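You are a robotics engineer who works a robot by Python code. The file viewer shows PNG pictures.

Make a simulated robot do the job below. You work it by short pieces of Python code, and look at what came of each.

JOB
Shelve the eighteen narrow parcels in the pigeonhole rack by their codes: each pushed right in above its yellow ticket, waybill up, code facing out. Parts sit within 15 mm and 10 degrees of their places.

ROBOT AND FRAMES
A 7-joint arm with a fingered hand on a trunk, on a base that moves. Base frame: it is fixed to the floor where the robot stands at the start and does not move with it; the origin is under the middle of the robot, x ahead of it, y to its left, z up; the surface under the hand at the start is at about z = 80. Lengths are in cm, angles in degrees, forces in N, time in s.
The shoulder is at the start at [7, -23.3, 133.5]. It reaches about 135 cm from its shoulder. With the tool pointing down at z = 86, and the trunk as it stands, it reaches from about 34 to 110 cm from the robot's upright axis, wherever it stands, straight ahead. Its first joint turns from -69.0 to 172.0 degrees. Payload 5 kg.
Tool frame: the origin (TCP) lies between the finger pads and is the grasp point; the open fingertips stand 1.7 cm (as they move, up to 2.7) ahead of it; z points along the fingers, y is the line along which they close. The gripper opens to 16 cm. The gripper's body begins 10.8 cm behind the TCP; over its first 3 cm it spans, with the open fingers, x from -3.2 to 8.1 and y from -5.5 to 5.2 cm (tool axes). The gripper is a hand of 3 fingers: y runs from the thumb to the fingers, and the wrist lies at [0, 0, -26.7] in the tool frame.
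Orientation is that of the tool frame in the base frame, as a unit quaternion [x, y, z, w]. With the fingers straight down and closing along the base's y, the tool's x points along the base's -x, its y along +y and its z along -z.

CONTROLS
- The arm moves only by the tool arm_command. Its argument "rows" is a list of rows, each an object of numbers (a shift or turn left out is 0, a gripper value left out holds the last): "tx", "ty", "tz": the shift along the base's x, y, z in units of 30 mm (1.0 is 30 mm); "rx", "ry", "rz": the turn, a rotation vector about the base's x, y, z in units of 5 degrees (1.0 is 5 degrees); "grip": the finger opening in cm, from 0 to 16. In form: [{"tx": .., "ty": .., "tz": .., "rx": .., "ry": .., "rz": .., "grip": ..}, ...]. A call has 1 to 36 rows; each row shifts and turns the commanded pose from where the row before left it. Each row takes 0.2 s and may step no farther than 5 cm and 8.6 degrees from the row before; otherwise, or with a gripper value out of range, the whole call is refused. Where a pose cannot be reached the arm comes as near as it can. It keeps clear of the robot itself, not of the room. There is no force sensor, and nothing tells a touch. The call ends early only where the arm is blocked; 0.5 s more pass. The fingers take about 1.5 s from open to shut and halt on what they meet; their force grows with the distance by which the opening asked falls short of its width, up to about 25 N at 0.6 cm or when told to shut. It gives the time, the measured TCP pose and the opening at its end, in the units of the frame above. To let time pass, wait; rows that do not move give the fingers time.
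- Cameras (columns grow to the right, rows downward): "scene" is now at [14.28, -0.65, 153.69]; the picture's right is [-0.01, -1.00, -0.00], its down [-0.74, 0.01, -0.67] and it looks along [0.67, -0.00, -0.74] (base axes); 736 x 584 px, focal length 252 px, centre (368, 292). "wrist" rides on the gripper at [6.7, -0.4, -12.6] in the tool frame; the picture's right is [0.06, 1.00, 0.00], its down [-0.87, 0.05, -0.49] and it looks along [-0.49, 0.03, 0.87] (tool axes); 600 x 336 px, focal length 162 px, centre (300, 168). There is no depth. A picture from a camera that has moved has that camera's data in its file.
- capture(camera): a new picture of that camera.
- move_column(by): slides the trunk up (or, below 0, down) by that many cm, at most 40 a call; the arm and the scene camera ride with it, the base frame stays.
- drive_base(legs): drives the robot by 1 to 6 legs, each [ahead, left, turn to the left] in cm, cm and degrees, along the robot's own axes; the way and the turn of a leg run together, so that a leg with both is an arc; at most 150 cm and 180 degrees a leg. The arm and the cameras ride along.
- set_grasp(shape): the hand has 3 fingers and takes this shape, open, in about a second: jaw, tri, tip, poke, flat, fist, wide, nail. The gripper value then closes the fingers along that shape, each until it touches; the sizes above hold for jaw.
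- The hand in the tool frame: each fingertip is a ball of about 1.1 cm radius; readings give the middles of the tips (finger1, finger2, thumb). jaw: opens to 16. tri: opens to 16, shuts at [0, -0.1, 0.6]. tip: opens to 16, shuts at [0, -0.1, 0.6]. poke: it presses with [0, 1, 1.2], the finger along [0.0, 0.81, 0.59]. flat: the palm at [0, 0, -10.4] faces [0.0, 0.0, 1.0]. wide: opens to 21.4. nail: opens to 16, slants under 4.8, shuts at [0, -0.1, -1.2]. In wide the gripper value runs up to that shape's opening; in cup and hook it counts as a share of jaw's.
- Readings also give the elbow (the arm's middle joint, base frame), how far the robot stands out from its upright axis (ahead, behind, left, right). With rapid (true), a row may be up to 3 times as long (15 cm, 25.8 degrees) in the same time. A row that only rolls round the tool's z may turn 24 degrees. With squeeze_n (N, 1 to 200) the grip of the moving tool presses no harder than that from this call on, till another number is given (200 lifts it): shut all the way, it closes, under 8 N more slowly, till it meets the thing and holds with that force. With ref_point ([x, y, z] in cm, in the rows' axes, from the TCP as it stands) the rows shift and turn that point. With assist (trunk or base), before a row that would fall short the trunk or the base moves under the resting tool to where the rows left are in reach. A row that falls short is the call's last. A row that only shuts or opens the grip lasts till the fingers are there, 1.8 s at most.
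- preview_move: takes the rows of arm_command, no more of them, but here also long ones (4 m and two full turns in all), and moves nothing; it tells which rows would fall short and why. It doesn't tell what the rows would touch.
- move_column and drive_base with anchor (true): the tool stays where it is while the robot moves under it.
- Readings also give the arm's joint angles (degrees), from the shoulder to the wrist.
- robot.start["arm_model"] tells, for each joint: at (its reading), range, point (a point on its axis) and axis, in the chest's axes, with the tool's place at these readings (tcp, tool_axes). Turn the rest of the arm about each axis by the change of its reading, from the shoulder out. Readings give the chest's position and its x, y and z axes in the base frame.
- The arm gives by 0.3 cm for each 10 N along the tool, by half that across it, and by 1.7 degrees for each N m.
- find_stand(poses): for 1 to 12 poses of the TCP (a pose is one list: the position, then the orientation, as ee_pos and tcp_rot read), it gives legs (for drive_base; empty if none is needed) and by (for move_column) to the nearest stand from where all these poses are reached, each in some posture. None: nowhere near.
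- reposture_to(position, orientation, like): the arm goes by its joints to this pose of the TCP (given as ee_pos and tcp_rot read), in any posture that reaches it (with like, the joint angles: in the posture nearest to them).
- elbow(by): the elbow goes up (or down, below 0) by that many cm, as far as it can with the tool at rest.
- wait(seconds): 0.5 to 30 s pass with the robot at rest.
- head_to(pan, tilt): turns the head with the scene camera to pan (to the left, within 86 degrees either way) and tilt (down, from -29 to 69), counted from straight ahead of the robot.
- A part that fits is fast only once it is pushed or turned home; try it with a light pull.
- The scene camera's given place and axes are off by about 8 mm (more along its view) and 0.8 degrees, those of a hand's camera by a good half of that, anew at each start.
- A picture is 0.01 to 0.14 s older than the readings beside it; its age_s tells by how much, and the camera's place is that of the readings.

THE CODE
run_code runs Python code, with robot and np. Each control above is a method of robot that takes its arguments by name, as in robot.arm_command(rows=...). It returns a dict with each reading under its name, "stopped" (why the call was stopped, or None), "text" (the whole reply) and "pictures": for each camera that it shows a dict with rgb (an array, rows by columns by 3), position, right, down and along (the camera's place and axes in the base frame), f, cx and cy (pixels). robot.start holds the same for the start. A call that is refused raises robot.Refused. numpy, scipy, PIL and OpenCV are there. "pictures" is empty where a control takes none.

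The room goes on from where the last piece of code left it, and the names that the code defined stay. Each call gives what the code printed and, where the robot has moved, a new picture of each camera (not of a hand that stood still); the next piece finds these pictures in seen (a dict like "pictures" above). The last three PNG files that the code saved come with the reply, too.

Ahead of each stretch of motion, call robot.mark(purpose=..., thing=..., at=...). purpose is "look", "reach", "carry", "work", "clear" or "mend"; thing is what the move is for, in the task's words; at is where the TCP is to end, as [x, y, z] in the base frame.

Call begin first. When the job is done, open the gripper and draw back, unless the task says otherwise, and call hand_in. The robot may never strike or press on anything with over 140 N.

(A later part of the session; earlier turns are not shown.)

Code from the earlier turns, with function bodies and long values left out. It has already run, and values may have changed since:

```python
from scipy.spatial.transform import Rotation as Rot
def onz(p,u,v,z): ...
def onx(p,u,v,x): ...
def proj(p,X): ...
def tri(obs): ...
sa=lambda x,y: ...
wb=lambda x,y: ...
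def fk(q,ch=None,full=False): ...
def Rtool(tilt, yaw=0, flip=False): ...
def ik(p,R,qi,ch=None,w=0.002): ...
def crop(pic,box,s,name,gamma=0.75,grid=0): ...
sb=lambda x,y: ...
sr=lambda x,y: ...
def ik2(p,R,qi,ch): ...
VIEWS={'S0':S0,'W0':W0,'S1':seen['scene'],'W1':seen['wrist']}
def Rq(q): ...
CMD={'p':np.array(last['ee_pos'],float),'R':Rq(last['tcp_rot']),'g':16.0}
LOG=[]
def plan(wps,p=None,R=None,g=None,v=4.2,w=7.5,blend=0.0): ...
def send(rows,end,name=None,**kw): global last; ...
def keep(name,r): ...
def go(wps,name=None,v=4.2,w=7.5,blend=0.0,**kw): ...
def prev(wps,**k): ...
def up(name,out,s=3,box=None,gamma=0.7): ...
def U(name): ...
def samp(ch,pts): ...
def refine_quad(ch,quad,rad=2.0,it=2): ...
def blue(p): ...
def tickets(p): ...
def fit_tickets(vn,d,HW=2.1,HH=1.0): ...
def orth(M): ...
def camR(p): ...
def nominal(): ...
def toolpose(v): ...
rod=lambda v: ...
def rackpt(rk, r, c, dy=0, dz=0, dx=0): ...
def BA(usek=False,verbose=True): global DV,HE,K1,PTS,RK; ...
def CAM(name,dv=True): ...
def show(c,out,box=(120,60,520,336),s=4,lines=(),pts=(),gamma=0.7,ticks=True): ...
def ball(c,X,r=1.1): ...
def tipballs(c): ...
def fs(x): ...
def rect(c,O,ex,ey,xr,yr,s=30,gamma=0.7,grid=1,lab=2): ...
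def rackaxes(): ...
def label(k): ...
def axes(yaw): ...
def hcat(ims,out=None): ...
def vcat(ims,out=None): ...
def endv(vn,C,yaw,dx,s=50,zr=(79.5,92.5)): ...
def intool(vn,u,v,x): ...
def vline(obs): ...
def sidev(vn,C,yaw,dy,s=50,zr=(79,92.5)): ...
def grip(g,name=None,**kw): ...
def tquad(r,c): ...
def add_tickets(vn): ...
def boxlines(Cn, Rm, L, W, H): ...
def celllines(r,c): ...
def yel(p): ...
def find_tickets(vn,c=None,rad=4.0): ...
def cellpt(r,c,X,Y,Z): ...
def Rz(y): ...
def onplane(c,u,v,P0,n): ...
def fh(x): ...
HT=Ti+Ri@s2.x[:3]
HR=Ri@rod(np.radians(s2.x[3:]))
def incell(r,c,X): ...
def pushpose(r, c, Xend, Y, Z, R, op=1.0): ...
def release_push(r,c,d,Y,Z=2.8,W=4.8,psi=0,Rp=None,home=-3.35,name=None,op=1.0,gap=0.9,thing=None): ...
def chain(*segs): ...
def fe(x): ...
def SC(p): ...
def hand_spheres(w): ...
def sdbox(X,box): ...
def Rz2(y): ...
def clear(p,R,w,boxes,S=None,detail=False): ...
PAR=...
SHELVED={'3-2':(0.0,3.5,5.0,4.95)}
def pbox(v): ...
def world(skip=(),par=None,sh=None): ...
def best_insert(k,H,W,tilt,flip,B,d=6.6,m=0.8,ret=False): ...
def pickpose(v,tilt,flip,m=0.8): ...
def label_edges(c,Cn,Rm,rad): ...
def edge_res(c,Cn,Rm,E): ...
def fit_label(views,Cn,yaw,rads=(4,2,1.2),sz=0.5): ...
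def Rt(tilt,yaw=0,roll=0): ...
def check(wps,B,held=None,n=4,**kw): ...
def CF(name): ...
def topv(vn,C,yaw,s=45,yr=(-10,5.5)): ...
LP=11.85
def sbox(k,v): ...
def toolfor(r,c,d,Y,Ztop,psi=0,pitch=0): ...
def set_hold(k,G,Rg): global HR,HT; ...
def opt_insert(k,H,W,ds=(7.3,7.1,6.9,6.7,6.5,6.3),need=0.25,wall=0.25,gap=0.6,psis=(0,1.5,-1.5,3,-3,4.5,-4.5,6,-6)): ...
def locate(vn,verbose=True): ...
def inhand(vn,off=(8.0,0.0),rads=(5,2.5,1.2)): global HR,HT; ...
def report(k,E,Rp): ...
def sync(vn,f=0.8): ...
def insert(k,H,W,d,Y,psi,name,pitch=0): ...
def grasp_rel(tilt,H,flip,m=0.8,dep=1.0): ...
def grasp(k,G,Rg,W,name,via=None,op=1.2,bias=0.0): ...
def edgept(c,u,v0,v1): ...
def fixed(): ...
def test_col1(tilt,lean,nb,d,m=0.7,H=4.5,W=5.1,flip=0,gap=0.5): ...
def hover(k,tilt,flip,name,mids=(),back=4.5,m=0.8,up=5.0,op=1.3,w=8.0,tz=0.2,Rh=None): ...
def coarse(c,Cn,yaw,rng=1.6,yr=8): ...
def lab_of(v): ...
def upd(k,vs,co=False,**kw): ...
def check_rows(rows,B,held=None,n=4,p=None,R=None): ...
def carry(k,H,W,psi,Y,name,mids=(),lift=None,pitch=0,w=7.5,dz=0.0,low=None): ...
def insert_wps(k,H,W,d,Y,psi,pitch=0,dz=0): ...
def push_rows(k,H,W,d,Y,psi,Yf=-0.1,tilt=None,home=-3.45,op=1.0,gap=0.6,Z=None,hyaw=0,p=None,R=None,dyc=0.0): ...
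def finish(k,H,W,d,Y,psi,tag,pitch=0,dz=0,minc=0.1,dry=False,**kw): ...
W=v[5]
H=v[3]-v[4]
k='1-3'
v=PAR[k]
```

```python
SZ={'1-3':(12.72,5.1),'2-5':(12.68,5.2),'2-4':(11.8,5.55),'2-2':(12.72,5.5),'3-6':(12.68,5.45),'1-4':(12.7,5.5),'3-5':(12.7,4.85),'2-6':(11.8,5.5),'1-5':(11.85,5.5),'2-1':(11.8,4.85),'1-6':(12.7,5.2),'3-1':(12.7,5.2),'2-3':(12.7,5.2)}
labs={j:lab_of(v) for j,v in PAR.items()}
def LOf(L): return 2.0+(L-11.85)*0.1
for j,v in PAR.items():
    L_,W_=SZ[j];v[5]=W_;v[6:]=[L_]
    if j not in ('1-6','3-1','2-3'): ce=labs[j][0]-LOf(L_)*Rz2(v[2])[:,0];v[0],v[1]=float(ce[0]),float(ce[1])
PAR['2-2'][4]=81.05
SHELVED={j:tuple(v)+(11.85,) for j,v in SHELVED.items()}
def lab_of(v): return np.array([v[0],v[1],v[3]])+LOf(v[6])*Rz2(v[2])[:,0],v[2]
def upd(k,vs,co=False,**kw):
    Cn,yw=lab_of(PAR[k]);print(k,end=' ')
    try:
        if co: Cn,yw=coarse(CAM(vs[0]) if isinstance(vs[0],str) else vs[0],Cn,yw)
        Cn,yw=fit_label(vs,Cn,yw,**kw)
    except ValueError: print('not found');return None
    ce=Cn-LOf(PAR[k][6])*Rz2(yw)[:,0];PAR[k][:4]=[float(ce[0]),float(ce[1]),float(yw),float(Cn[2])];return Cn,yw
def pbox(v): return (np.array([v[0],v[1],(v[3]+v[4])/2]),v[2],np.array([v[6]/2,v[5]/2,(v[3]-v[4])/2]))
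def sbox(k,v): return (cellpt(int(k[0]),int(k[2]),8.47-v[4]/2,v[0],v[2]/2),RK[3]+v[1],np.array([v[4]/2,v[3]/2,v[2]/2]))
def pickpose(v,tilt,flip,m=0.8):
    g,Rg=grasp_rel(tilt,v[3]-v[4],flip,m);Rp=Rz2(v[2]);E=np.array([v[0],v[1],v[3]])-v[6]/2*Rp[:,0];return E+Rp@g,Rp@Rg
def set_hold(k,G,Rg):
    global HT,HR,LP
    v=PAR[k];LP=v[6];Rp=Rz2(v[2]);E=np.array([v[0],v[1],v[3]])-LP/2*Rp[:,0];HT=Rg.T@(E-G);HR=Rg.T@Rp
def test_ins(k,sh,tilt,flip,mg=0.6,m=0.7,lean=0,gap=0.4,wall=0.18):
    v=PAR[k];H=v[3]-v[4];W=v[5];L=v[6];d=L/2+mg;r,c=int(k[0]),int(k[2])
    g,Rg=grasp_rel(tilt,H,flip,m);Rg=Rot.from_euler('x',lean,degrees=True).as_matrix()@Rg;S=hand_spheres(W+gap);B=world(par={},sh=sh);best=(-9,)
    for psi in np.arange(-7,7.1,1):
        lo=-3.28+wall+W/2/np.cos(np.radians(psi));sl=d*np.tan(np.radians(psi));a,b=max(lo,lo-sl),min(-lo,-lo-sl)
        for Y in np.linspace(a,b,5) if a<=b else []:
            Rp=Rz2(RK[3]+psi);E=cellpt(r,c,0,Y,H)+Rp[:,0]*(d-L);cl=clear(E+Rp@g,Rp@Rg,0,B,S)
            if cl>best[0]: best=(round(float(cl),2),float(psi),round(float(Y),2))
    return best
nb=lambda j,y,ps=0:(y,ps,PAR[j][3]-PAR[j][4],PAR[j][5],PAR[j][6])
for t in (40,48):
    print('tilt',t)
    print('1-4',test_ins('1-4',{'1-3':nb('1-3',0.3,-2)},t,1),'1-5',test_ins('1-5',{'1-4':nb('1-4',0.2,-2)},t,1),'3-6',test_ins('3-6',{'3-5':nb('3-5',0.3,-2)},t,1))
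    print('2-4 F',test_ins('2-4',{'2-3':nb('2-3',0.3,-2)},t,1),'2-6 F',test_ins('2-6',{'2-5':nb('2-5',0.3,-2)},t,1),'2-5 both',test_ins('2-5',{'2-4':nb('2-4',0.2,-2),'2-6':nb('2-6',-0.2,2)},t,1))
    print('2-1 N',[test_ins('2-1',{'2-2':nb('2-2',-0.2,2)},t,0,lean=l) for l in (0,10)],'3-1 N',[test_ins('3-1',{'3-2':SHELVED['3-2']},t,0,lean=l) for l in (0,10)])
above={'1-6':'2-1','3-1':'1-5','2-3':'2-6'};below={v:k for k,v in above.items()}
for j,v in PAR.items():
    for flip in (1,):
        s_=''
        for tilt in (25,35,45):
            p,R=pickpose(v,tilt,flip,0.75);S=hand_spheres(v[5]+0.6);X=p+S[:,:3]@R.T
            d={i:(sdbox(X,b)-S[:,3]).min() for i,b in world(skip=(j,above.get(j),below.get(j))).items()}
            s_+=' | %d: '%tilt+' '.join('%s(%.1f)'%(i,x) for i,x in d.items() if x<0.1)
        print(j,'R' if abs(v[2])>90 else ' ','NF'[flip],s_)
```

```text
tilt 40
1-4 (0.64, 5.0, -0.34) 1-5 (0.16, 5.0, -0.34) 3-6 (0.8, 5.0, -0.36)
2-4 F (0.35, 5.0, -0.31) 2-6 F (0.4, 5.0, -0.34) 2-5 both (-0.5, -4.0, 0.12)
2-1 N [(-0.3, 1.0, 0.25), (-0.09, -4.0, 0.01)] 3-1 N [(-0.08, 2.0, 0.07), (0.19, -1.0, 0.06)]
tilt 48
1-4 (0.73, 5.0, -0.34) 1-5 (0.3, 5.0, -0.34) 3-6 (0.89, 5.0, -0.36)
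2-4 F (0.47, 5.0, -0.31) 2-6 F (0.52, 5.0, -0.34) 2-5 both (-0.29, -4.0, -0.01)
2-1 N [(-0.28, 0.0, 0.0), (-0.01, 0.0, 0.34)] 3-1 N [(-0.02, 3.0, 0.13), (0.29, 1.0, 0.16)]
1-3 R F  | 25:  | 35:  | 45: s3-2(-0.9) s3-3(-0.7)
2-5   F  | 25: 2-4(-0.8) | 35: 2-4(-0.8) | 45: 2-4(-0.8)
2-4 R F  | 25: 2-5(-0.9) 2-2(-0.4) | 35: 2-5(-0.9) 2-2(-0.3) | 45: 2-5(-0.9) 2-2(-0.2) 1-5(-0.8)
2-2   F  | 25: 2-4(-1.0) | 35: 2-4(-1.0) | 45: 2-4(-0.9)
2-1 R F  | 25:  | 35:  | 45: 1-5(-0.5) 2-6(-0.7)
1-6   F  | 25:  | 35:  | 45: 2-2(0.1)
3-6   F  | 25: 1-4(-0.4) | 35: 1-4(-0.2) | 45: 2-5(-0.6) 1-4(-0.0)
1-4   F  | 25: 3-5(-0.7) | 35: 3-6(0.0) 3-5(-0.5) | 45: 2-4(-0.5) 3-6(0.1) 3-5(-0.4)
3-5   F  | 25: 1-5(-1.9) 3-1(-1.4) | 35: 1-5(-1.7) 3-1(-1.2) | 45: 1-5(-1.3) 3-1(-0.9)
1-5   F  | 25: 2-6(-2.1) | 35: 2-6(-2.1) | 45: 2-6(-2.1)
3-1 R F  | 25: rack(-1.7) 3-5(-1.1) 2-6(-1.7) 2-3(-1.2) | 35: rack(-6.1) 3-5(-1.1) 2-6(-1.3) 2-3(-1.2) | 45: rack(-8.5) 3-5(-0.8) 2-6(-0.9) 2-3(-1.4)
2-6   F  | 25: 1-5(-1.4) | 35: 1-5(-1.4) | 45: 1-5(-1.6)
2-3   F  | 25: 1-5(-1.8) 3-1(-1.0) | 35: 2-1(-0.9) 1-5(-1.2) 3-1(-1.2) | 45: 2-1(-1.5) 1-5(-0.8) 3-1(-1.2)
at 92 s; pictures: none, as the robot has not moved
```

```python
def push_rows(k,H,W,d,Y,psi,Yf=-0.1,tilt=None,over=0.0,op=2.0,gap=0.6,Z=None,hyaw=0,p=None,R=None,dyc=0.0):
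    r,c=int(k[0]),int(k[2]);p=CMD['p'] if p is None else p;R=CMD['R'] if R is None else R;a,_=axes(RK[3]+psi);Z=min(2.8,H-1.1) if Z is None else Z
    flip=R[1,1]<0;Rp=Rtool(40 if tilt is None else tilt,RK[3]+hyaw,flip);home=8.42-LP+over
    Yt=Y-(LP-d)*np.sin(np.radians(psi));Xe=d-LP
    front=max((p+R@[s*1.5,W/2+1.3,0.6]-cellpt(r,c,Xe,Yt,0))@a for s in (1,-1))+1.0
    pre=pushpose(r,c,Xe-0.65,Yt+dyc,Z,Rp,op);mid=pushpose(r,c,Xe-0.2,Yt+dyc,Z,Rp,op);fin=pushpose(r,c,home,Yf+dyc,Z,Rp,op)
    r1,e=plan([(p-a*(front+0.7),R,None,2.6)],p,R,W+gap);r2,end=plan([(pre,Rp,op,2.0),(mid,Rp,op,0.8),(fin,Rp,op,0.9)],*e)
    return [dict(grip=float(W+gap))]+r1+r2,end
def finish(k,H,W,d,Y,psi,tag,pitch=0,dz=0,minc=0.1,dry=False,**kw):
    r_,c_=int(k[0]),int(k[2]);flip=CMD['R'][1,1]<0;CC=CF if flip else CAM;box=(180,0,420,240) if flip else (180,50,420,290)
    rows,end=plan(insert_wps(k,H,W,d,Y,psi,pitch,dz));B=world(skip=(k,))
    w1=check_rows(rows,B,held=(HT,HR,W-0.15,H));w1.pop('Prack',None)
    rows2,end2=push_rows(k,H,W,d,Y,psi,p=end[0],R=end[1],**kw);w2=check_rows(rows2,B,p=end[0],R=end[1])
    if dry: return
    assert min(v[0] for v in list(w1.values())+list(w2.values()))>=minc
    t=robot.preview_move(rows=rows+rows2)['text'];assert 'every row' in t,t
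    robot.mark(purpose="carry",thing="parcel "+k,at=end[0].tolist())
    r=send(rows,end,tag+'3');c=locate(tag+'3');E=c['tp']+c['tR']@HT;report(k,E,c['tR']@HR)
    im1=show(CC(tag+'3'),None,box,3,gamma=0.6,lines=boxlines(E,c['tR']@HR,LP,W,0.01 if flip else H));im1.save('a.png')
    assert np.abs(LOG[-1][3]).max()<0.4 and abs(r['opening']-VIEWS[tag+'2']['open'])<0.15 and incell(r_,c_,E)[0]+LP/2>0.35
    robot.mark(purpose="work",thing="parcel "+k,at=end2[0].tolist())
    r=send(rows2,end2,tag+'4');print(r['fingertips']);c=locate(tag+'4')
    hcat([im1,show(CC(tag+'4'),None,box,3,gamma=0.6,lines=boxlines(cellpt(r_,c_,8.5-LP,0,H),Rz2(RK[3]),LP,W,0.01 if flip else H))],'a.png')
    if flip: rect(c,cellpt(r_,c_,0,0,H),-rackaxes()[1],rackaxes()[0],(-11,5),(-6,3),50,gamma=0.55,lab=1).save('b.png')
    SHELVED[k]=(0.0,0.0,H,W,LP);PAR.pop(k,None)
def carry(k,H,W,psi,Y,name,mids=(),lift=None,pitch=0,w=7.5,dz=0.0,Rl=None,minc=0.25):
    r_,c_=int(k[0]),int(k[2]);pre=toolfor(r_,c_,-1.8,Y,H+min(0.75,(6-H)/2)+0.1+dz,psi,pitch)
    wps=[(CMD['p']+([0,0,5] if lift is None else lift),Rl,None,2.5)]+list(mids)+[(*pre,None,3.2)]
    rows,end=plan(wps,w=w,blend=0.5);ws=check_rows(rows,world(skip=(k,)),held=(HT,HR,W,H))
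    assert all(d>minc or i<=1 for d,i in ws.values()),ws
    t=robot.preview_move(rows=rows[:36])['text'];assert 'every row' in t,t
    robot.mark(purpose="carry",thing="parcel "+k,at=toolfor(r_,c_,6.8,Y,H,psi)[0].tolist())
    r=send(rows,end,name);print(r['fingertips']);locate(name);E,Rp=inhand(name,off=(LP/2+LOf(LP),0));report(k,E,Rp);sync(name)
    flip=CMD['R'][1,1]<0
    show((CF if flip else CAM)(name),'a.png',(150,0,450,336),4,gamma=0.6,lines=boxlines(E,Rp,LP,W,0.01 if flip else H)+celllines(r_,c_))
k='1-3';v=PAR[k];W=v[5];H=v[3]-v[4];yw=v[2]-180
G,Rg=pickpose(v,35,1,m=0.8);set_hold(k,G,Rg);a,b=axes(v[2]);print(G,clear(G-0.2*b,Rg,W+1.0,world(skip=(k,)),detail=True));opt_insert(k,H,W,ds=(7.5,7.3,7.1))
r=grasp(k,G,Rg,W,'G1',op=1.0,bias=-0.15)
carry(k,H,W,2.5,-0.3,'G2',lift=[0,0.3,6.5],Rl=Rt(-30,yw,-3),mids=[((61,9,94),Rt(-15,-3,-45),None),((63,6,97),Rt(0,-3,-90),None),((68,4,94),Rt(20,-1,-150),None)],pitch=2.5,w=8.2)
```

```text
[58.88 10.84 84.62] [(0.35, '2-5', 37), (1.24, 'table', 17), (2.63, '3-6', 24), (2.88, '1-4', 41)]
d,psi,Y,clear [(7.5, 0, 0.0, -0.17), (7.3, 1.5, 0.03, 0.04), (7.1, 1.5, -0.09, 0.24)]
G1 t 94.5 rows 5 ee [58.95, 11.18, 84.66] err [0.06 0.19 0.04] [-0.09  0.2   0.04] open 5.0 q [84.8, -6.8, -129.9, 52.2, -70.5, 50.6, 62.6] 
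[[1.48, 3.5, 0.54], [-1.52, 3.43, 0.6], [0.01, -3.65, 0.4]]
rows 28 clearance [((0.19, 0), 'Ptable'), ((0.65, 27), 'P3-6'), ((0.8, 8), 'P2-5'), ((0.83, 0), '2-5'), ((1.32, 27), 'P1-4'), ((1.46, 0), 'table')]
G2 t 100.6 rows 28 ee [74.73, 4.35, 89.79] err [-0.11  0.05  0.02] [0.19 0.23 0.16] open 4.98 q [92.8, 9.8, -125.4, 90.7, -49.2, -29.7, -100.8] 
[[1.48, 3.5, 0.54], [-1.52, 3.43, 0.6], [0.01, -3.65, 0.4]]
G2 tickets 3 dv [-0.08  0.03 -0.05  0.    0.02 -0.01] tp-cmd [-0.2   0.06  0.  ] [0.12 0.24 0.12]
in hand: change [ 0.26 -0.07  0.01 -0.36  2.76  0.93] pts 48 res 0.06
end top [-14.42  -0.94   6.22] nose top [-1.78 -0.16  5.  ] rpy [-0.17  5.5   3.55]
at 101 s; pictures: scene, wrist, a.png
```

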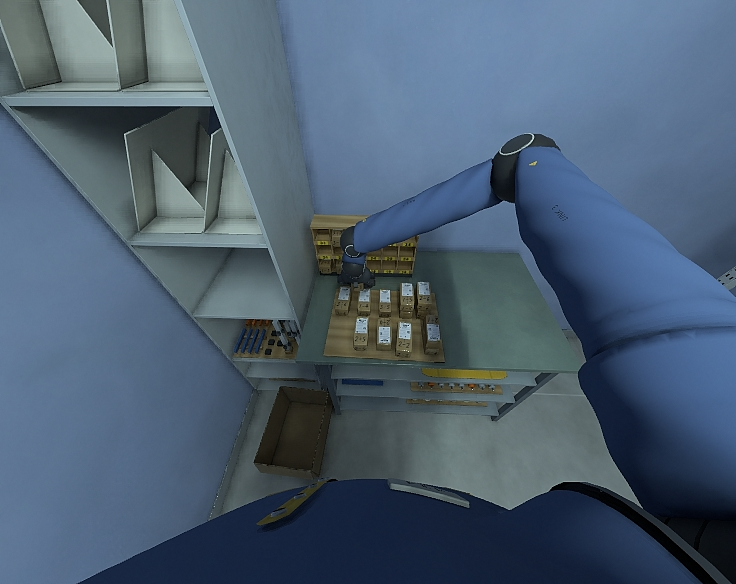

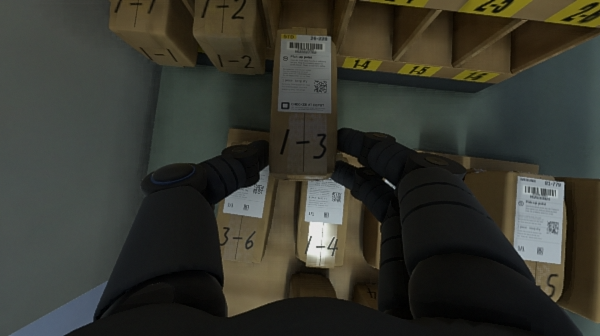

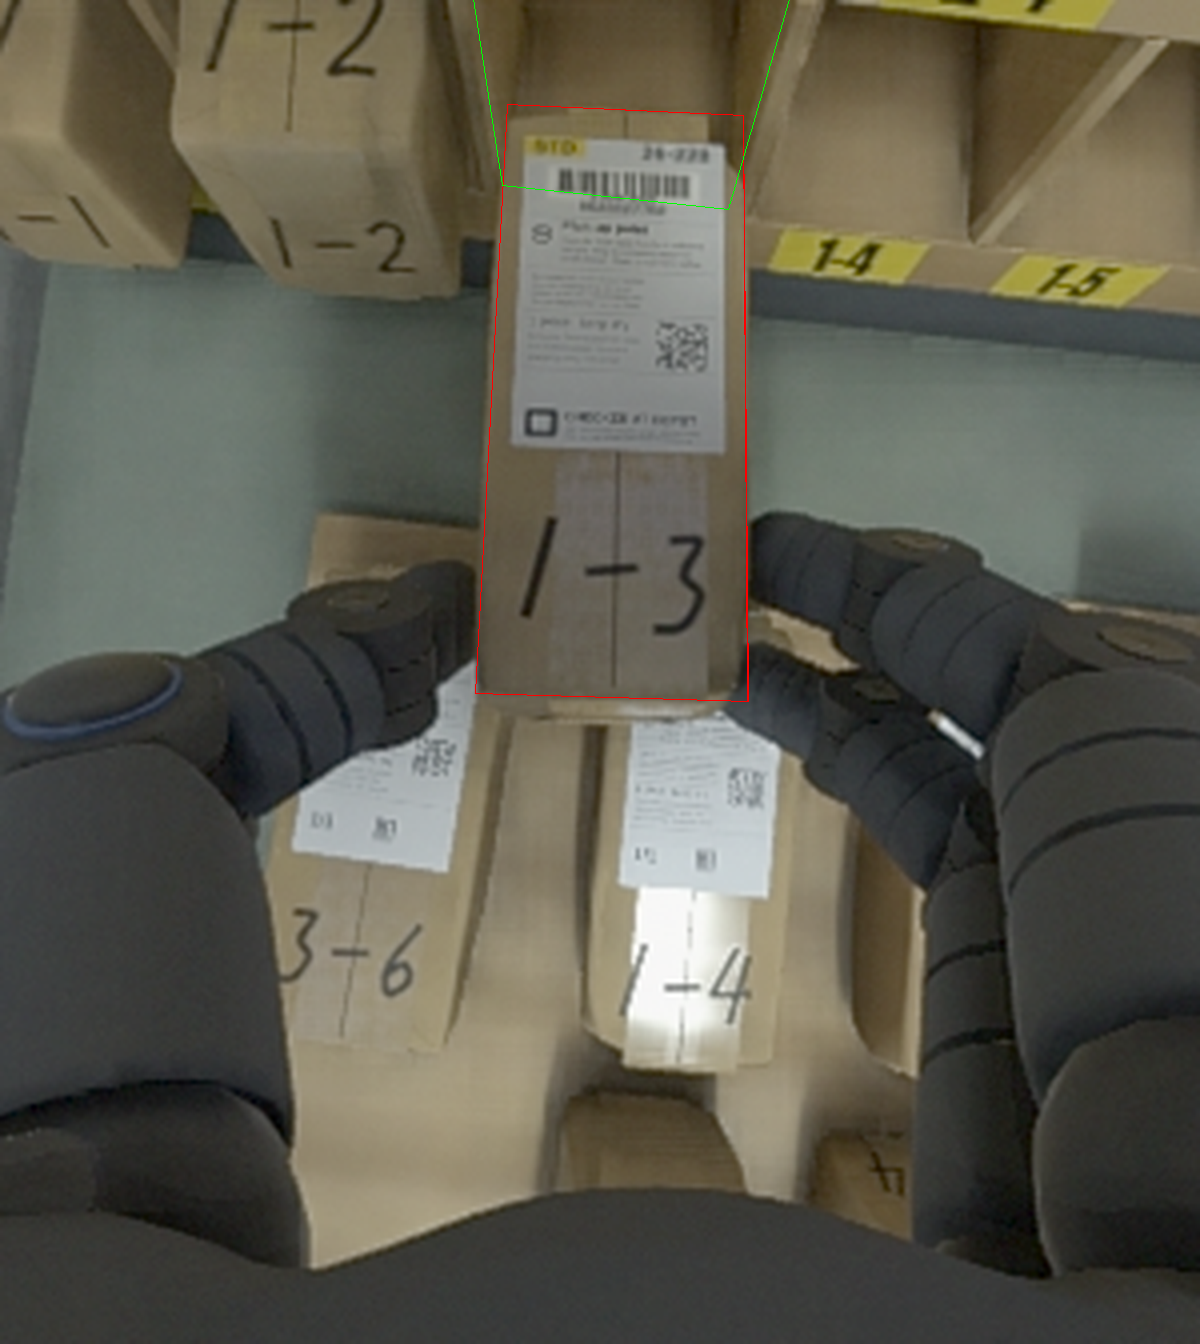

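```python
sizes=opt_insert(k,H,W,ds=(7.6,7.4,7.2))
finish(k,H,W,7.25,-0.15,2,'G',pitch=3,dz=0.08,Yf=0.25)
```

```text
d,psi,Y,clear [(7.6, 0, -0.48, 0.27), (7.4, 0, -0.48, 0.36), (7.2, 0, -0.32, 0.32)]
rows 6 clearance [((-4.47, 3), 'Prack'), ((0.53, 0), 'P3-6'), ((0.67, 5), 's1-2'), ((0.94, 5), 's3-3'), ((1.21, 0), 'P1-4'), ((1.46, 5), 'rack')]
rows 9 clearance [((0.34, 0), 's1-2'), ((0.94, 0), 's3-3'), ((1.45, 5), '1-4'), ((1.46, 0), 'rack'), ((2.38, 6), '3-6'), ((3.81, 0), 's3-2')]
G3 t 102.4 rows 6 ee [83.9, 4.68, 88.76] err [0.15 0.14 0.06] [ 0.06 -0.41 -0.26] open 4.98 q [88.4, 8.6, -123.3, 78.5, -44.3, -31.9, -109.5] 
G3 tickets 6 dv [-0.12  0.03 -0.01 -0.12 -0.02 -0.01] tp-cmd [0.06 0.06 0.02] [-0.01 -0.46 -0.2 ]
end top [-5.42 -0.28  5.02] nose top [7.29 0.12 5.12] rpy [-0.01 -0.46  1.8 ]
G4 t 105.1 rows 9 ee [80.73, 7.34, 87.32] err [-0.28  0.14  0.01] [-0.08  0.02  0.02] open 1.68 q [86.6, 6.2, -123.0, 80.0, -47.0, -37.1, -105.2] 
[[1.41, 1.07, 0.19], [-1.48, 1.21, 0.38], [0.01, -1.1, -0.01]]
G4 tickets 6 dv [-0.11  0.04 -0.06  0.07  0.    0.02] tp-cmd [-0.31  0.05 -0.05] [-0.03  0.09  0.04]
at 105 s; pictures: scene, wrist, a.png, b.png
```

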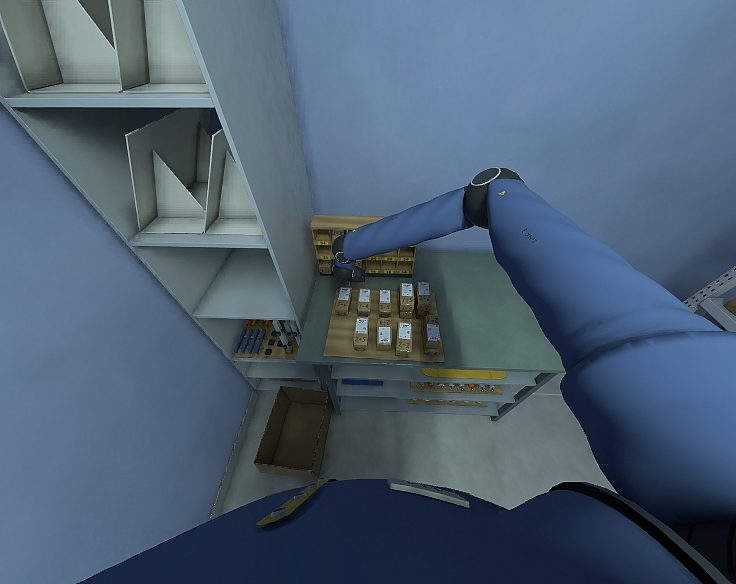

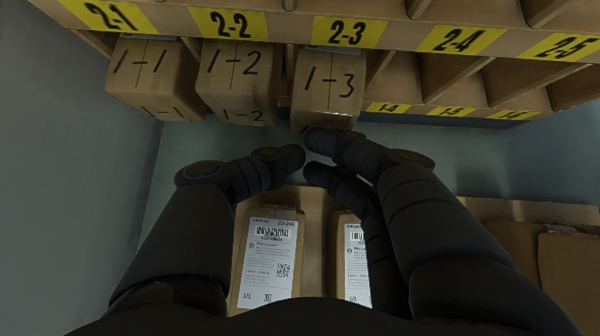

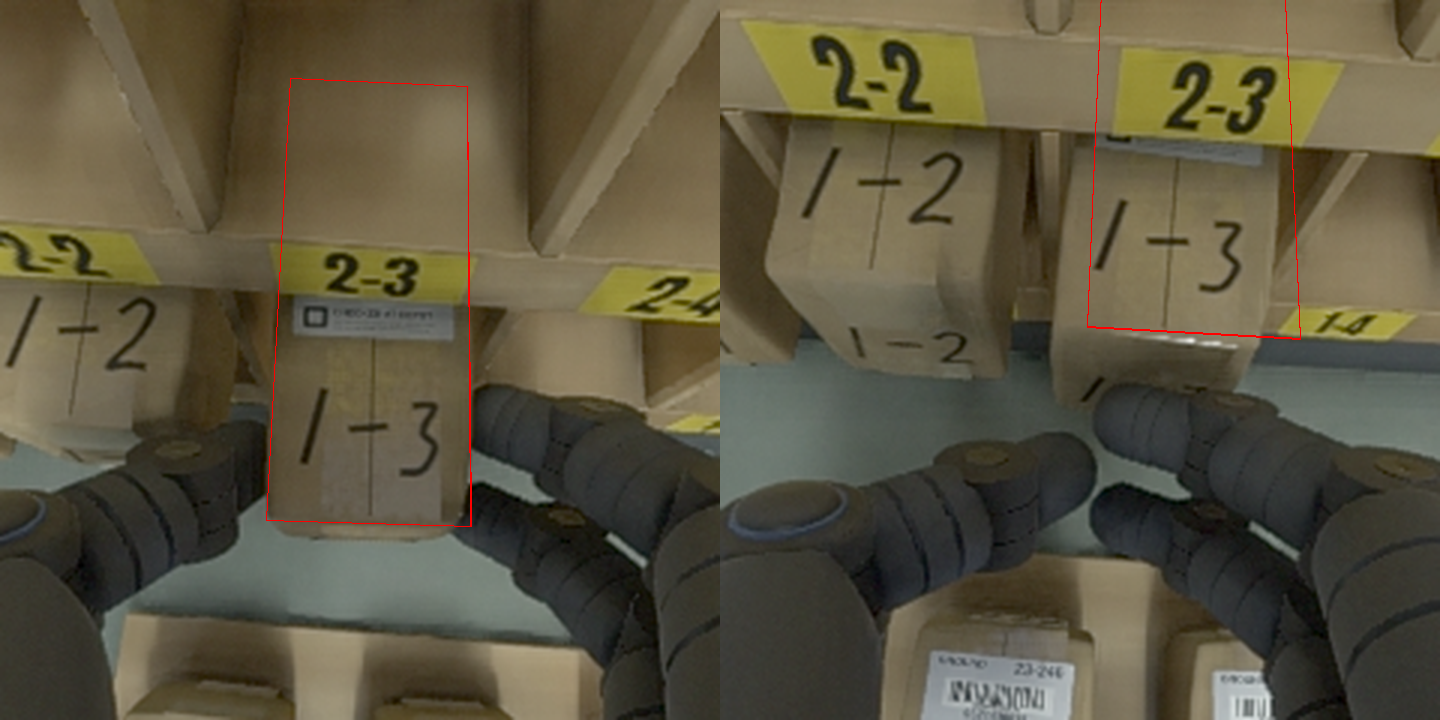

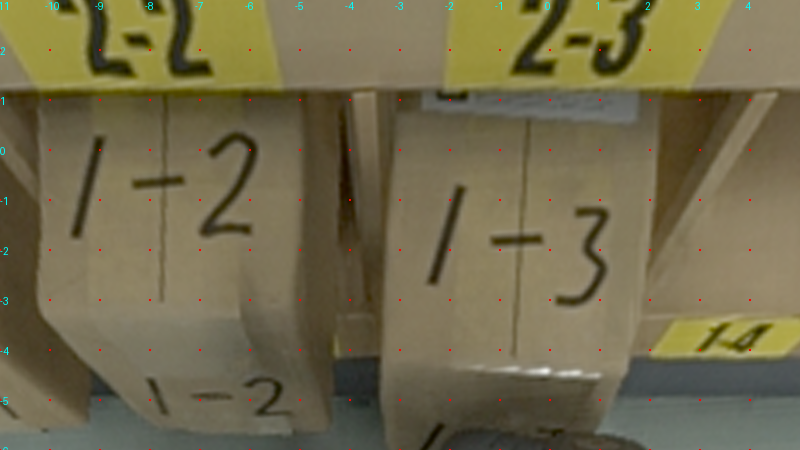

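```python
SHELVED['1-3']=(0.3,-3.7,H,W,LP)
def push_rows(k,H,W,d,Y,psi,Yf=-0.1,tilt=None,over=0.0,op=2.0,gap=0.6,Z=None,hyaw=0,p=None,R=None,dyc=0.0):
    r,c=int(k[0]),int(k[2]);p=CMD['p'] if p is None else p;R=CMD['R'] if R is None else R;a,_=axes(RK[3]+psi);Z=min(2.8,H-1.1) if Z is None else Z
    flip=R[1,1]<0;Rp=Rtool(40 if tilt is None else tilt,RK[3]+hyaw,flip);home=8.42-LP+over
    Yt=Y-(LP-d)*np.sin(np.radians(psi));Xe=d-LP
    front=max((p+R@[s*1.5,W/2+1.3,0.6]-cellpt(r,c,Xe,Yt,0))@a for s in (1,-1))+1.0
    pre=pushpose(r,c,Xe-0.65,Yt+dyc,Z,Rp,op);mid=pushpose(r,c,Xe-0.2,Yt+dyc,Z,Rp,op);fin=pushpose(r,c,home,Yf+dyc,Z,Rp,op)
    r1,e=plan([(p-a*(front+0.7),R,None,2.6)],p,R,W+gap);r2,e=plan([(pre,Rp,op,2.0)],*e);r3,end=plan([(mid,Rp,op,0.8),(fin,Rp,op,0.9)],*e)
    return [dict(grip=float(W+gap))]+r1+r2+r3,end
PAR['1-4'][3]=85.05;PAR['3-5'][3]=85.07
k='1-4';hover(k,40,1,'H0',back=0,mids=[(CMD['p']+[-5,-0.5,3],None,2.5)],up=5.0)
upd('3-5',['H0'],sz=0.3);upd('3-6',['H0'],sz=0.3)
v=PAR[k];G,Rg=pickpose(v,40,1,0.8);a,b=axes(v[2]);W=v[5]
for db,dz,dl,op in [(0,0,0,0.7),(-1.2,0.45,0,0.7),(-1.2,0.6,0.15,0.8),(-1.5,0.8,0,0.9)]:
    print(db,dz,dl,op,clear(G+db*a+[0,0,dz]+dl*b,Rg,W+op,world(),detail=True))
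```

```text
rows 7 clearance [((0.3, 0), 's1-3'), ((1.57, 5), '1-4'), ((2.05, 6), '3-5'), ((2.14, 5), '3-6'), ((2.26, 0), 's1-2'), ((2.35, 6), '2-4')]
H0 t 107.0 rows 7 ee [63.31, 1.92, 88.75] err [-0.08  0.26  0.05] [ 0.17 -0.24  0.32] open 6.67 q [87.5, 12.8, -123.3, 105.6, -60.7, -51.5, -85.4] 
H0 tickets 0 dv [0. 0. 0. 0. 0. 0.] tp-cmd [-0.02  0.04  0.07] [ 0.14 -0.21  0.24]
1-4 label [71.46  1.3  85.08 -2.43] pts [48] med res [0.09]
3-5 label [70.83 -7.47 85.15 -2.53] pts [41] med res [0.1]
3-6 label [72.05  9.98 85.56 -5.84] pts [48] med res [0.08]
0 0 0 0.7 [(-0.66, '3-5', 21), (-0.11, '2-4', 27), (0.03, '3-6', 40), (0.25, 'table', 17)]
-1.2 0.45 0 0.7 [(-0.6, '2-4', 25), (-0.05, '3-5', 4), (0.3, '1-4', 34), (0.65, '3-6', 37)]
-1.2 0.6 0.15 0.8 [(-0.56, '2-4', 25), (0.13, '3-5', 4), (0.28, '1-4', 0), (0.47, '3-6', 37)]
-1.5 0.8 0 0.9 [(-0.66, '2-4', 25), (0.16, '3-5', 3), (0.4, '1-4', 34), (0.69, '3-6', 37)]
at 107 s; pictures: scene, wrist, a.png
```

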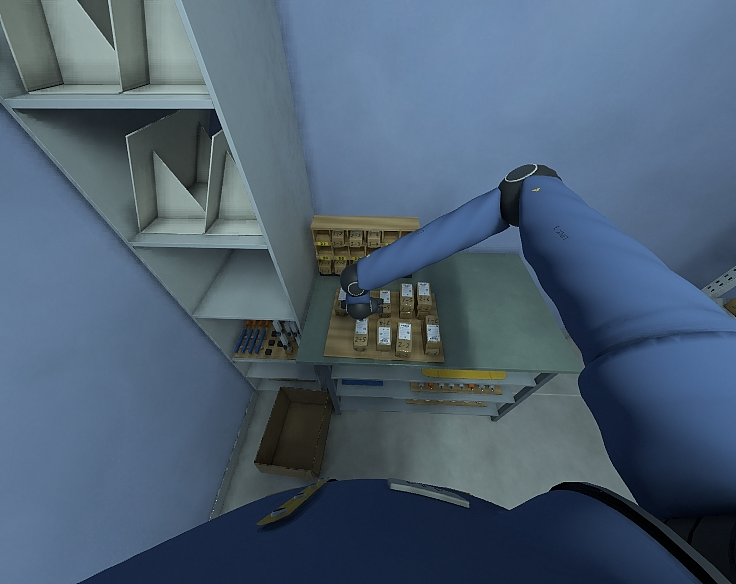

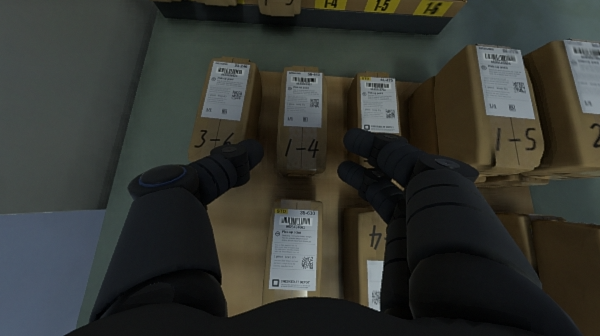

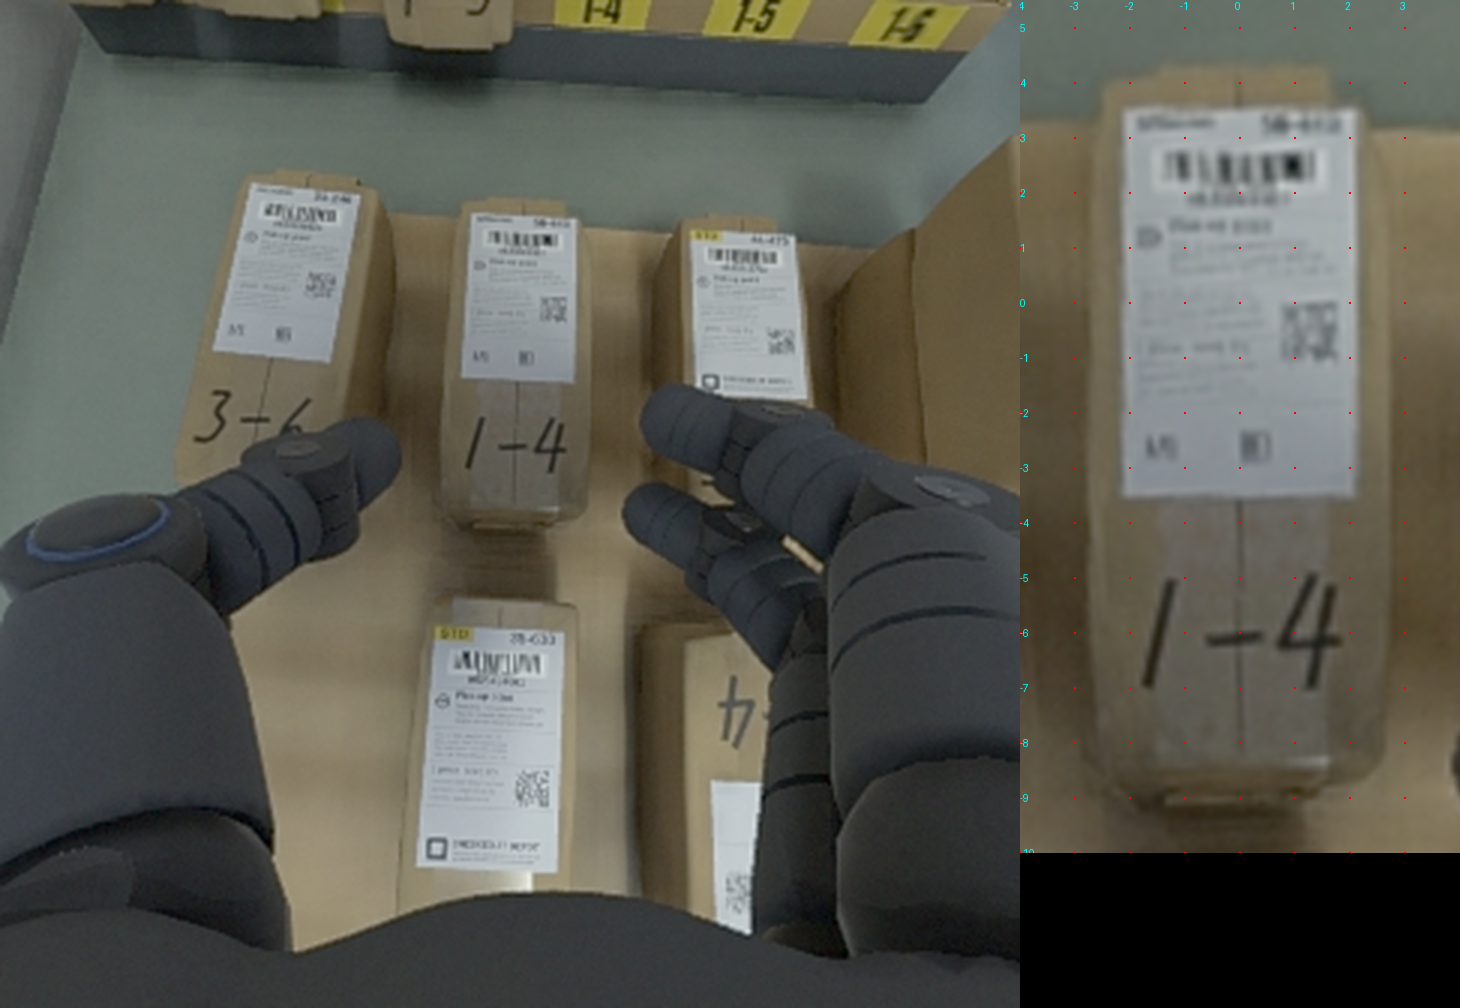

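```python
B=world();res=[]
for t in (28,31,34,37):
    G,Rg=pickpose(v,t,1,0.8)
    for db in (0,-0.4,-0.8,-1.2,-1.6):
        for dz in (0,0.4,0.8,1.2,1.6):
            p=G+db*a+[0,0,dz];c1=clear(p,Rg,W+0.8,B)
            if c1>0.05:
                d2=clear(p-0.3*b,Rg,W+3.2,B,detail=True);res.append((d2[0][0],t,db,dz,round(c1,2),d2[:3]))
for x in sorted(res)[:12]: print(x)
B2=dict(B);v2=list(PAR['3-5']);v2[1]-=0.25;v2[2]+=6.5;B2['3-5']=pbox(v2)
for t in (28,31,34,37):
    G,Rg=pickpose(v,t,1,0.8);print(t,clear(G,Rg,W+0.7,B2,detail=True))
```

```text
(-0.7, 34, -1.2, 0.8, np.float64(0.07), [(-0.7, '3-5', 1), (-0.15, '3-6', 37), (0.11, '2-4', 25)])
(-0.69, 31, -1.6, 0.8, np.float64(0.08), [(-0.69, '3-5', 1), (-0.05, '3-6', 36), (0.05, '2-4', 24)])
(-0.69, 31, -1.2, 0.8, np.float64(0.07), [(-0.69, '3-5', 1), (-0.16, '3-6', 37), (0.42, '2-4', 24)])
(-0.68, 28, -1.6, 0.8, np.float64(0.2), [(-0.68, '3-5', 1), (-0.08, '3-6', 36), (0.31, '2-4', 24)])
(-0.54, 28, -1.2, 1.2, np.float64(0.06), [(-0.54, '3-5', 18), (-0.08, '3-6', 36), (0.87, '2-4', 24)])
(-0.54, 28, -1.2, 1.6, np.float64(0.13), [(-0.54, '3-5', 18), (0.01, '3-6', 35), (1.09, '2-4', 23)])
(-0.52, 31, -1.2, 1.2, np.float64(0.09), [(-0.52, '3-5', 18), (-0.09, '3-6', 36), (0.6, '2-4', 24)])
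(-0.52, 31, -1.2, 1.6, np.float64(0.14), [(-0.52, '3-5', 18), (0.02, '3-6', 35), (0.84, '2-4', 24)])
(-0.5, 34, -1.2, 1.2, np.float64(0.15), [(-0.5, '3-5', 18), (-0.1, '3-6', 36), (0.33, '2-4', 24)])
(-0.5, 34, -1.2, 1.6, np.float64(0.17), [(-0.5, '3-5', 18), (-0.01, '3-6', 36), (0.56, '2-4', 24)])
(-0.49, 37, -1.2, 1.2, np.float64(0.06), [(-0.49, '3-5', 18), (-0.09, '3-6', 36), (0.09, '2-4', 24)])
(-0.49, 37, -1.2, 1.6, np.float64(0.21), [(-0.49, '3-5', 18), (-0.03, '3-6', 36), (0.3, '2-4', 24)])
28 [(0.1, '3-5', 4), (0.18, '3-6', 40), (0.3, '1-4', 34), (0.62, 'table', 17)]
31 [(0.1, '3-5', 4), (0.1, '3-6', 40), (0.3, '1-4', 34), (0.49, 'table', 17)]
34 [(0.04, '3-6', 40), (0.09, '3-5', 4), (0.3, '1-4', 34), (0.35, 'table', 17)]
37 [(0.0, '3-6', 40), (0.09, '3-5', 4), (0.2, '2-4', 27), (0.25, 'table', 17)]
at 107 s; pictures: none, as the robot has not moved
```

```python
G,Rg=pickpose(v,33,1,0.8);P1=G-1.2*a+[0,0,0.85]
robot.mark(purpose="reach",thing="parcel 1-4",at=G.tolist())
rows,end=chain(([(P1+[0,0,2.2],Rg,W+0.9,2.5),(P1,Rg,W+0.85,1.2)],{}))
check_rows(rows,world())
r2,end=plan([(P1-0.45*b,Rg,W+3.1,0.3)],*end);r3,end=plan([(P1+[0,0,-0.1],Rg,W+0.8,0.5)],*end)
r=send(rows+r2+r3,end,'H05');print(r['fingertips']);locate('H05')
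for j in ['1-4','3-5','3-6']: upd(j,['H05'],sz=0.05,co=(j=='3-5'))
G,Rg=pickpose(v,34,1,0.8);print(clear(G,Rg,W+0.7,world(),detail=True))
show(CF('H05'),'a.png',(130,0,470,336),4,gamma=0.6,lines=sum([boxlines(np.array([u[0],u[1],u[3]])-u[6]/2*Rz2(u[2])[:,0],Rz2(u[2]),u[6],u[5],0.01) for u in [PAR['1-4'],PAR['3-6'],PAR['3-5']]],[]))
```

```text
rows 4 clearance [((0.12, 3), '3-5'), ((0.21, 3), '2-4'), ((0.37, 3), '1-4'), ((0.51, 3), '3-6'), ((1.25, 3), 'table'), ((2.27, 3), '2-5')]
H05 t 109.3 rows 9 ee [63.68, 1.67, 84.41] err [ 0.1   0.04 -0.08] [ 0.05 -0.36 -0.18] open 6.28 q [85.4, 13.4, -123.0, 100.9, -56.2, -44.1, -92.0] 
[[1.47, 4.19, 0.66], [-1.45, 4.13, 0.59], [0.04, -4.31, 0.54]]
H05 tickets 0 dv [0. 0. 0. 0. 0. 0.] tp-cmd [ 0.12 -0.02 -0.01] [-0.01 -0.33 -0.28]
1-4 label [71.59  1.22 85.02 -1.47] pts [48] med res [0.12]
3-5 label [71.15 -7.98 85.    1.22] pts [45] med res [0.06]
3-6 label [72.17 10.   85.51 -6.12] pts [48] med res [0.1]
[(0.05, '3-5', 23), (0.29, 'table', 17), (0.3, '1-4', 34), (0.3, '3-6', 40)]
at 109 s; pictures: scene, wrist, a.png
```

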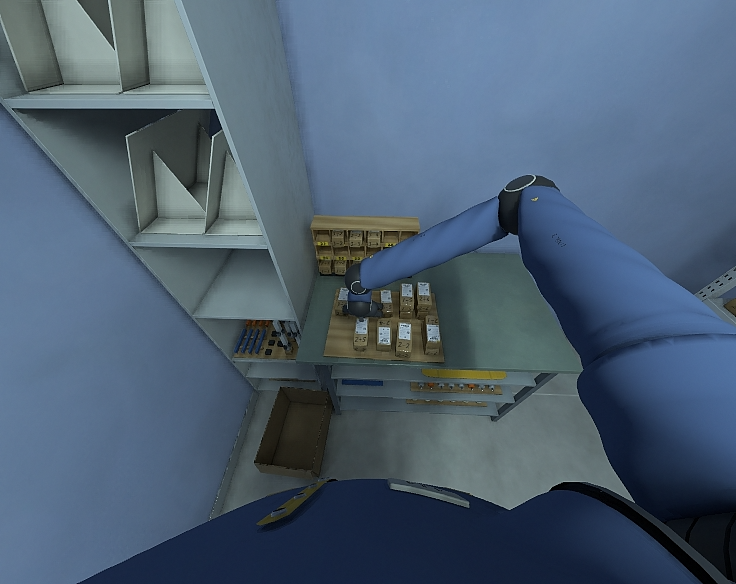

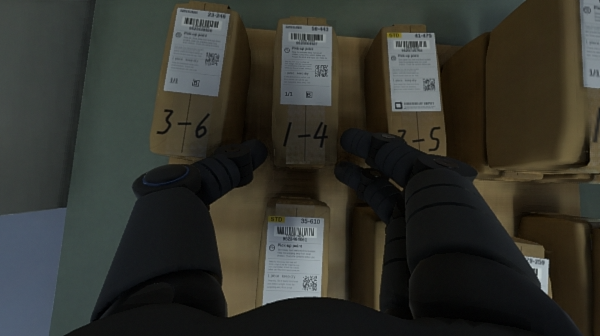

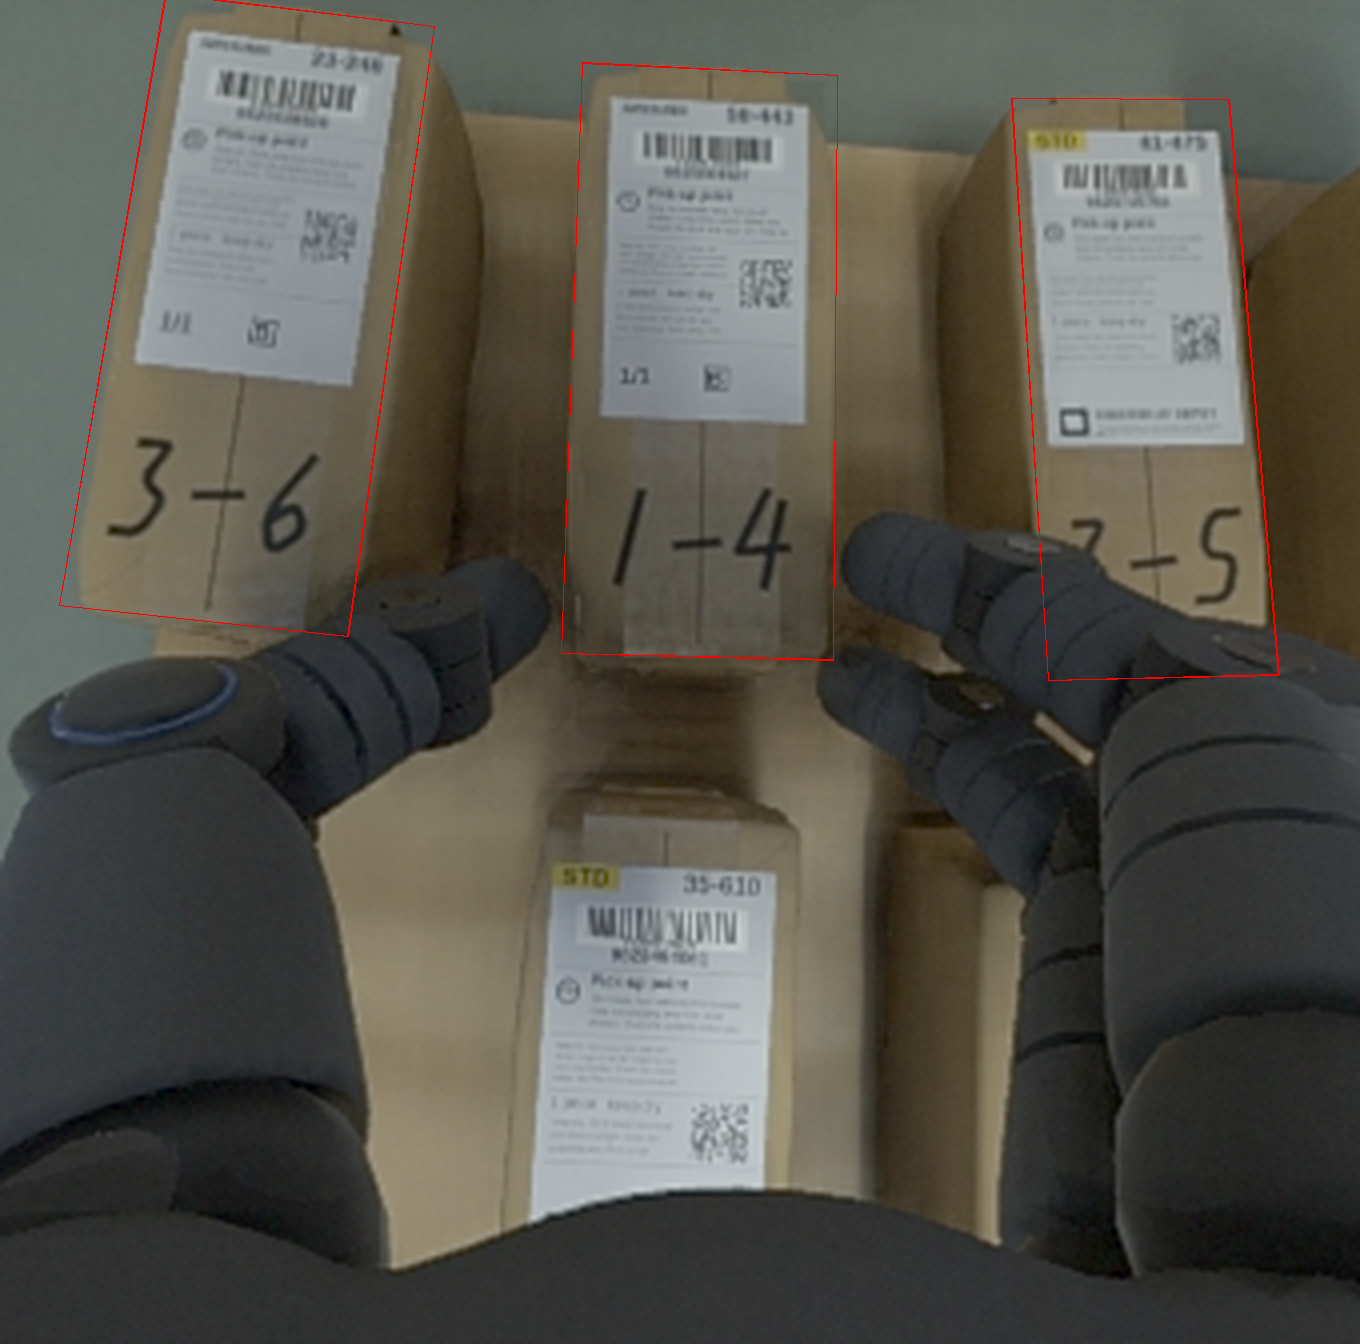

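```python
sync('H05',0.6);PAR['1-4'][3]=85.06
G,Rg=pickpose(v,35,1,0.8);a,b=axes(v[2]);H=v[3]-v[4];set_hold(k,G,Rg);opt_insert(k,H,W,ds=(7.4,7.2,7.0),wall=0.2)
rows,end=plan([(G+0.08*b+[0,0,0.05],Rg,W+0.7,1.0)]);rows.append(dict(grip=float(W-1.2)));r=send(rows,(end[0],end[1],W-1.2),'H1',squeeze_n=22);print(r['fingertips'])
t=np.array(r['fingertips']);assert W-0.7<r['opening']<W+0.4 and abs(t[0,1]-t[1,1])<0.4
carry(k,H,W,4,-0.3,'H2',lift=[0.3,0,5.8],mids=[((69,-2.5,90.2),Rtool(34,0.5,1),None)],pitch=1.5)
```

```text
d,psi,Y,clear [(7.4, 3, -0.11, -0.08), (7.2, 3, -0.23, 0.12), (7.0, 3, -0.28, 0.26)]
H1 t 111.2 rows 4 ee [64.85, 1.62, 83.67] err [-0.01  0.15 -0.05] [ 0.05 -0.06  0.17] open 5.26 q [85.1, 13.6, -124.2, 99.9, -52.6, -45.6, -95.6] 
[[1.47, 3.65, 0.64], [-1.45, 3.71, 0.56], [-0.01, -3.81, 0.39]]
rows 7 clearance [((0.27, 0), 'Ptable'), ((0.39, 0), '3-5'), ((0.56, 0), 'table'), ((0.59, 0), '3-6'), ((0.79, 0), '2-4'), ((1.26, 6), 'P3-5')]
H2 t 113.1 rows 7 ee [74.62, -3.26, 88.86] err [0.05 0.06 0.03] [ 0.07  0.15 -0.17] open 5.21 q [89.8, 19.3, -122.7, 94.5, -46.1, -34.7, -110.7] 
[[1.47, 3.65, 0.64], [-1.45, 3.61, 0.61], [-0.01, -3.81, 0.39]]
H2 tickets 2 dv [ 0.05  0.08  0.    0.   -0.    0.02] tp-cmd [0.06 0.03 0.03] [ 0.05  0.09 -0.14]
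in hand: change [ 0.02 -0.05 -0.05  0.03  0.52 -0.18] pts 48 res 0.13
end top [-14.38  -1.32   5.23] nose top [-1.71 -0.51  4.76] rpy [0.08 2.11 3.69]
at 113 s; pictures: scene, wrist, a.png
```

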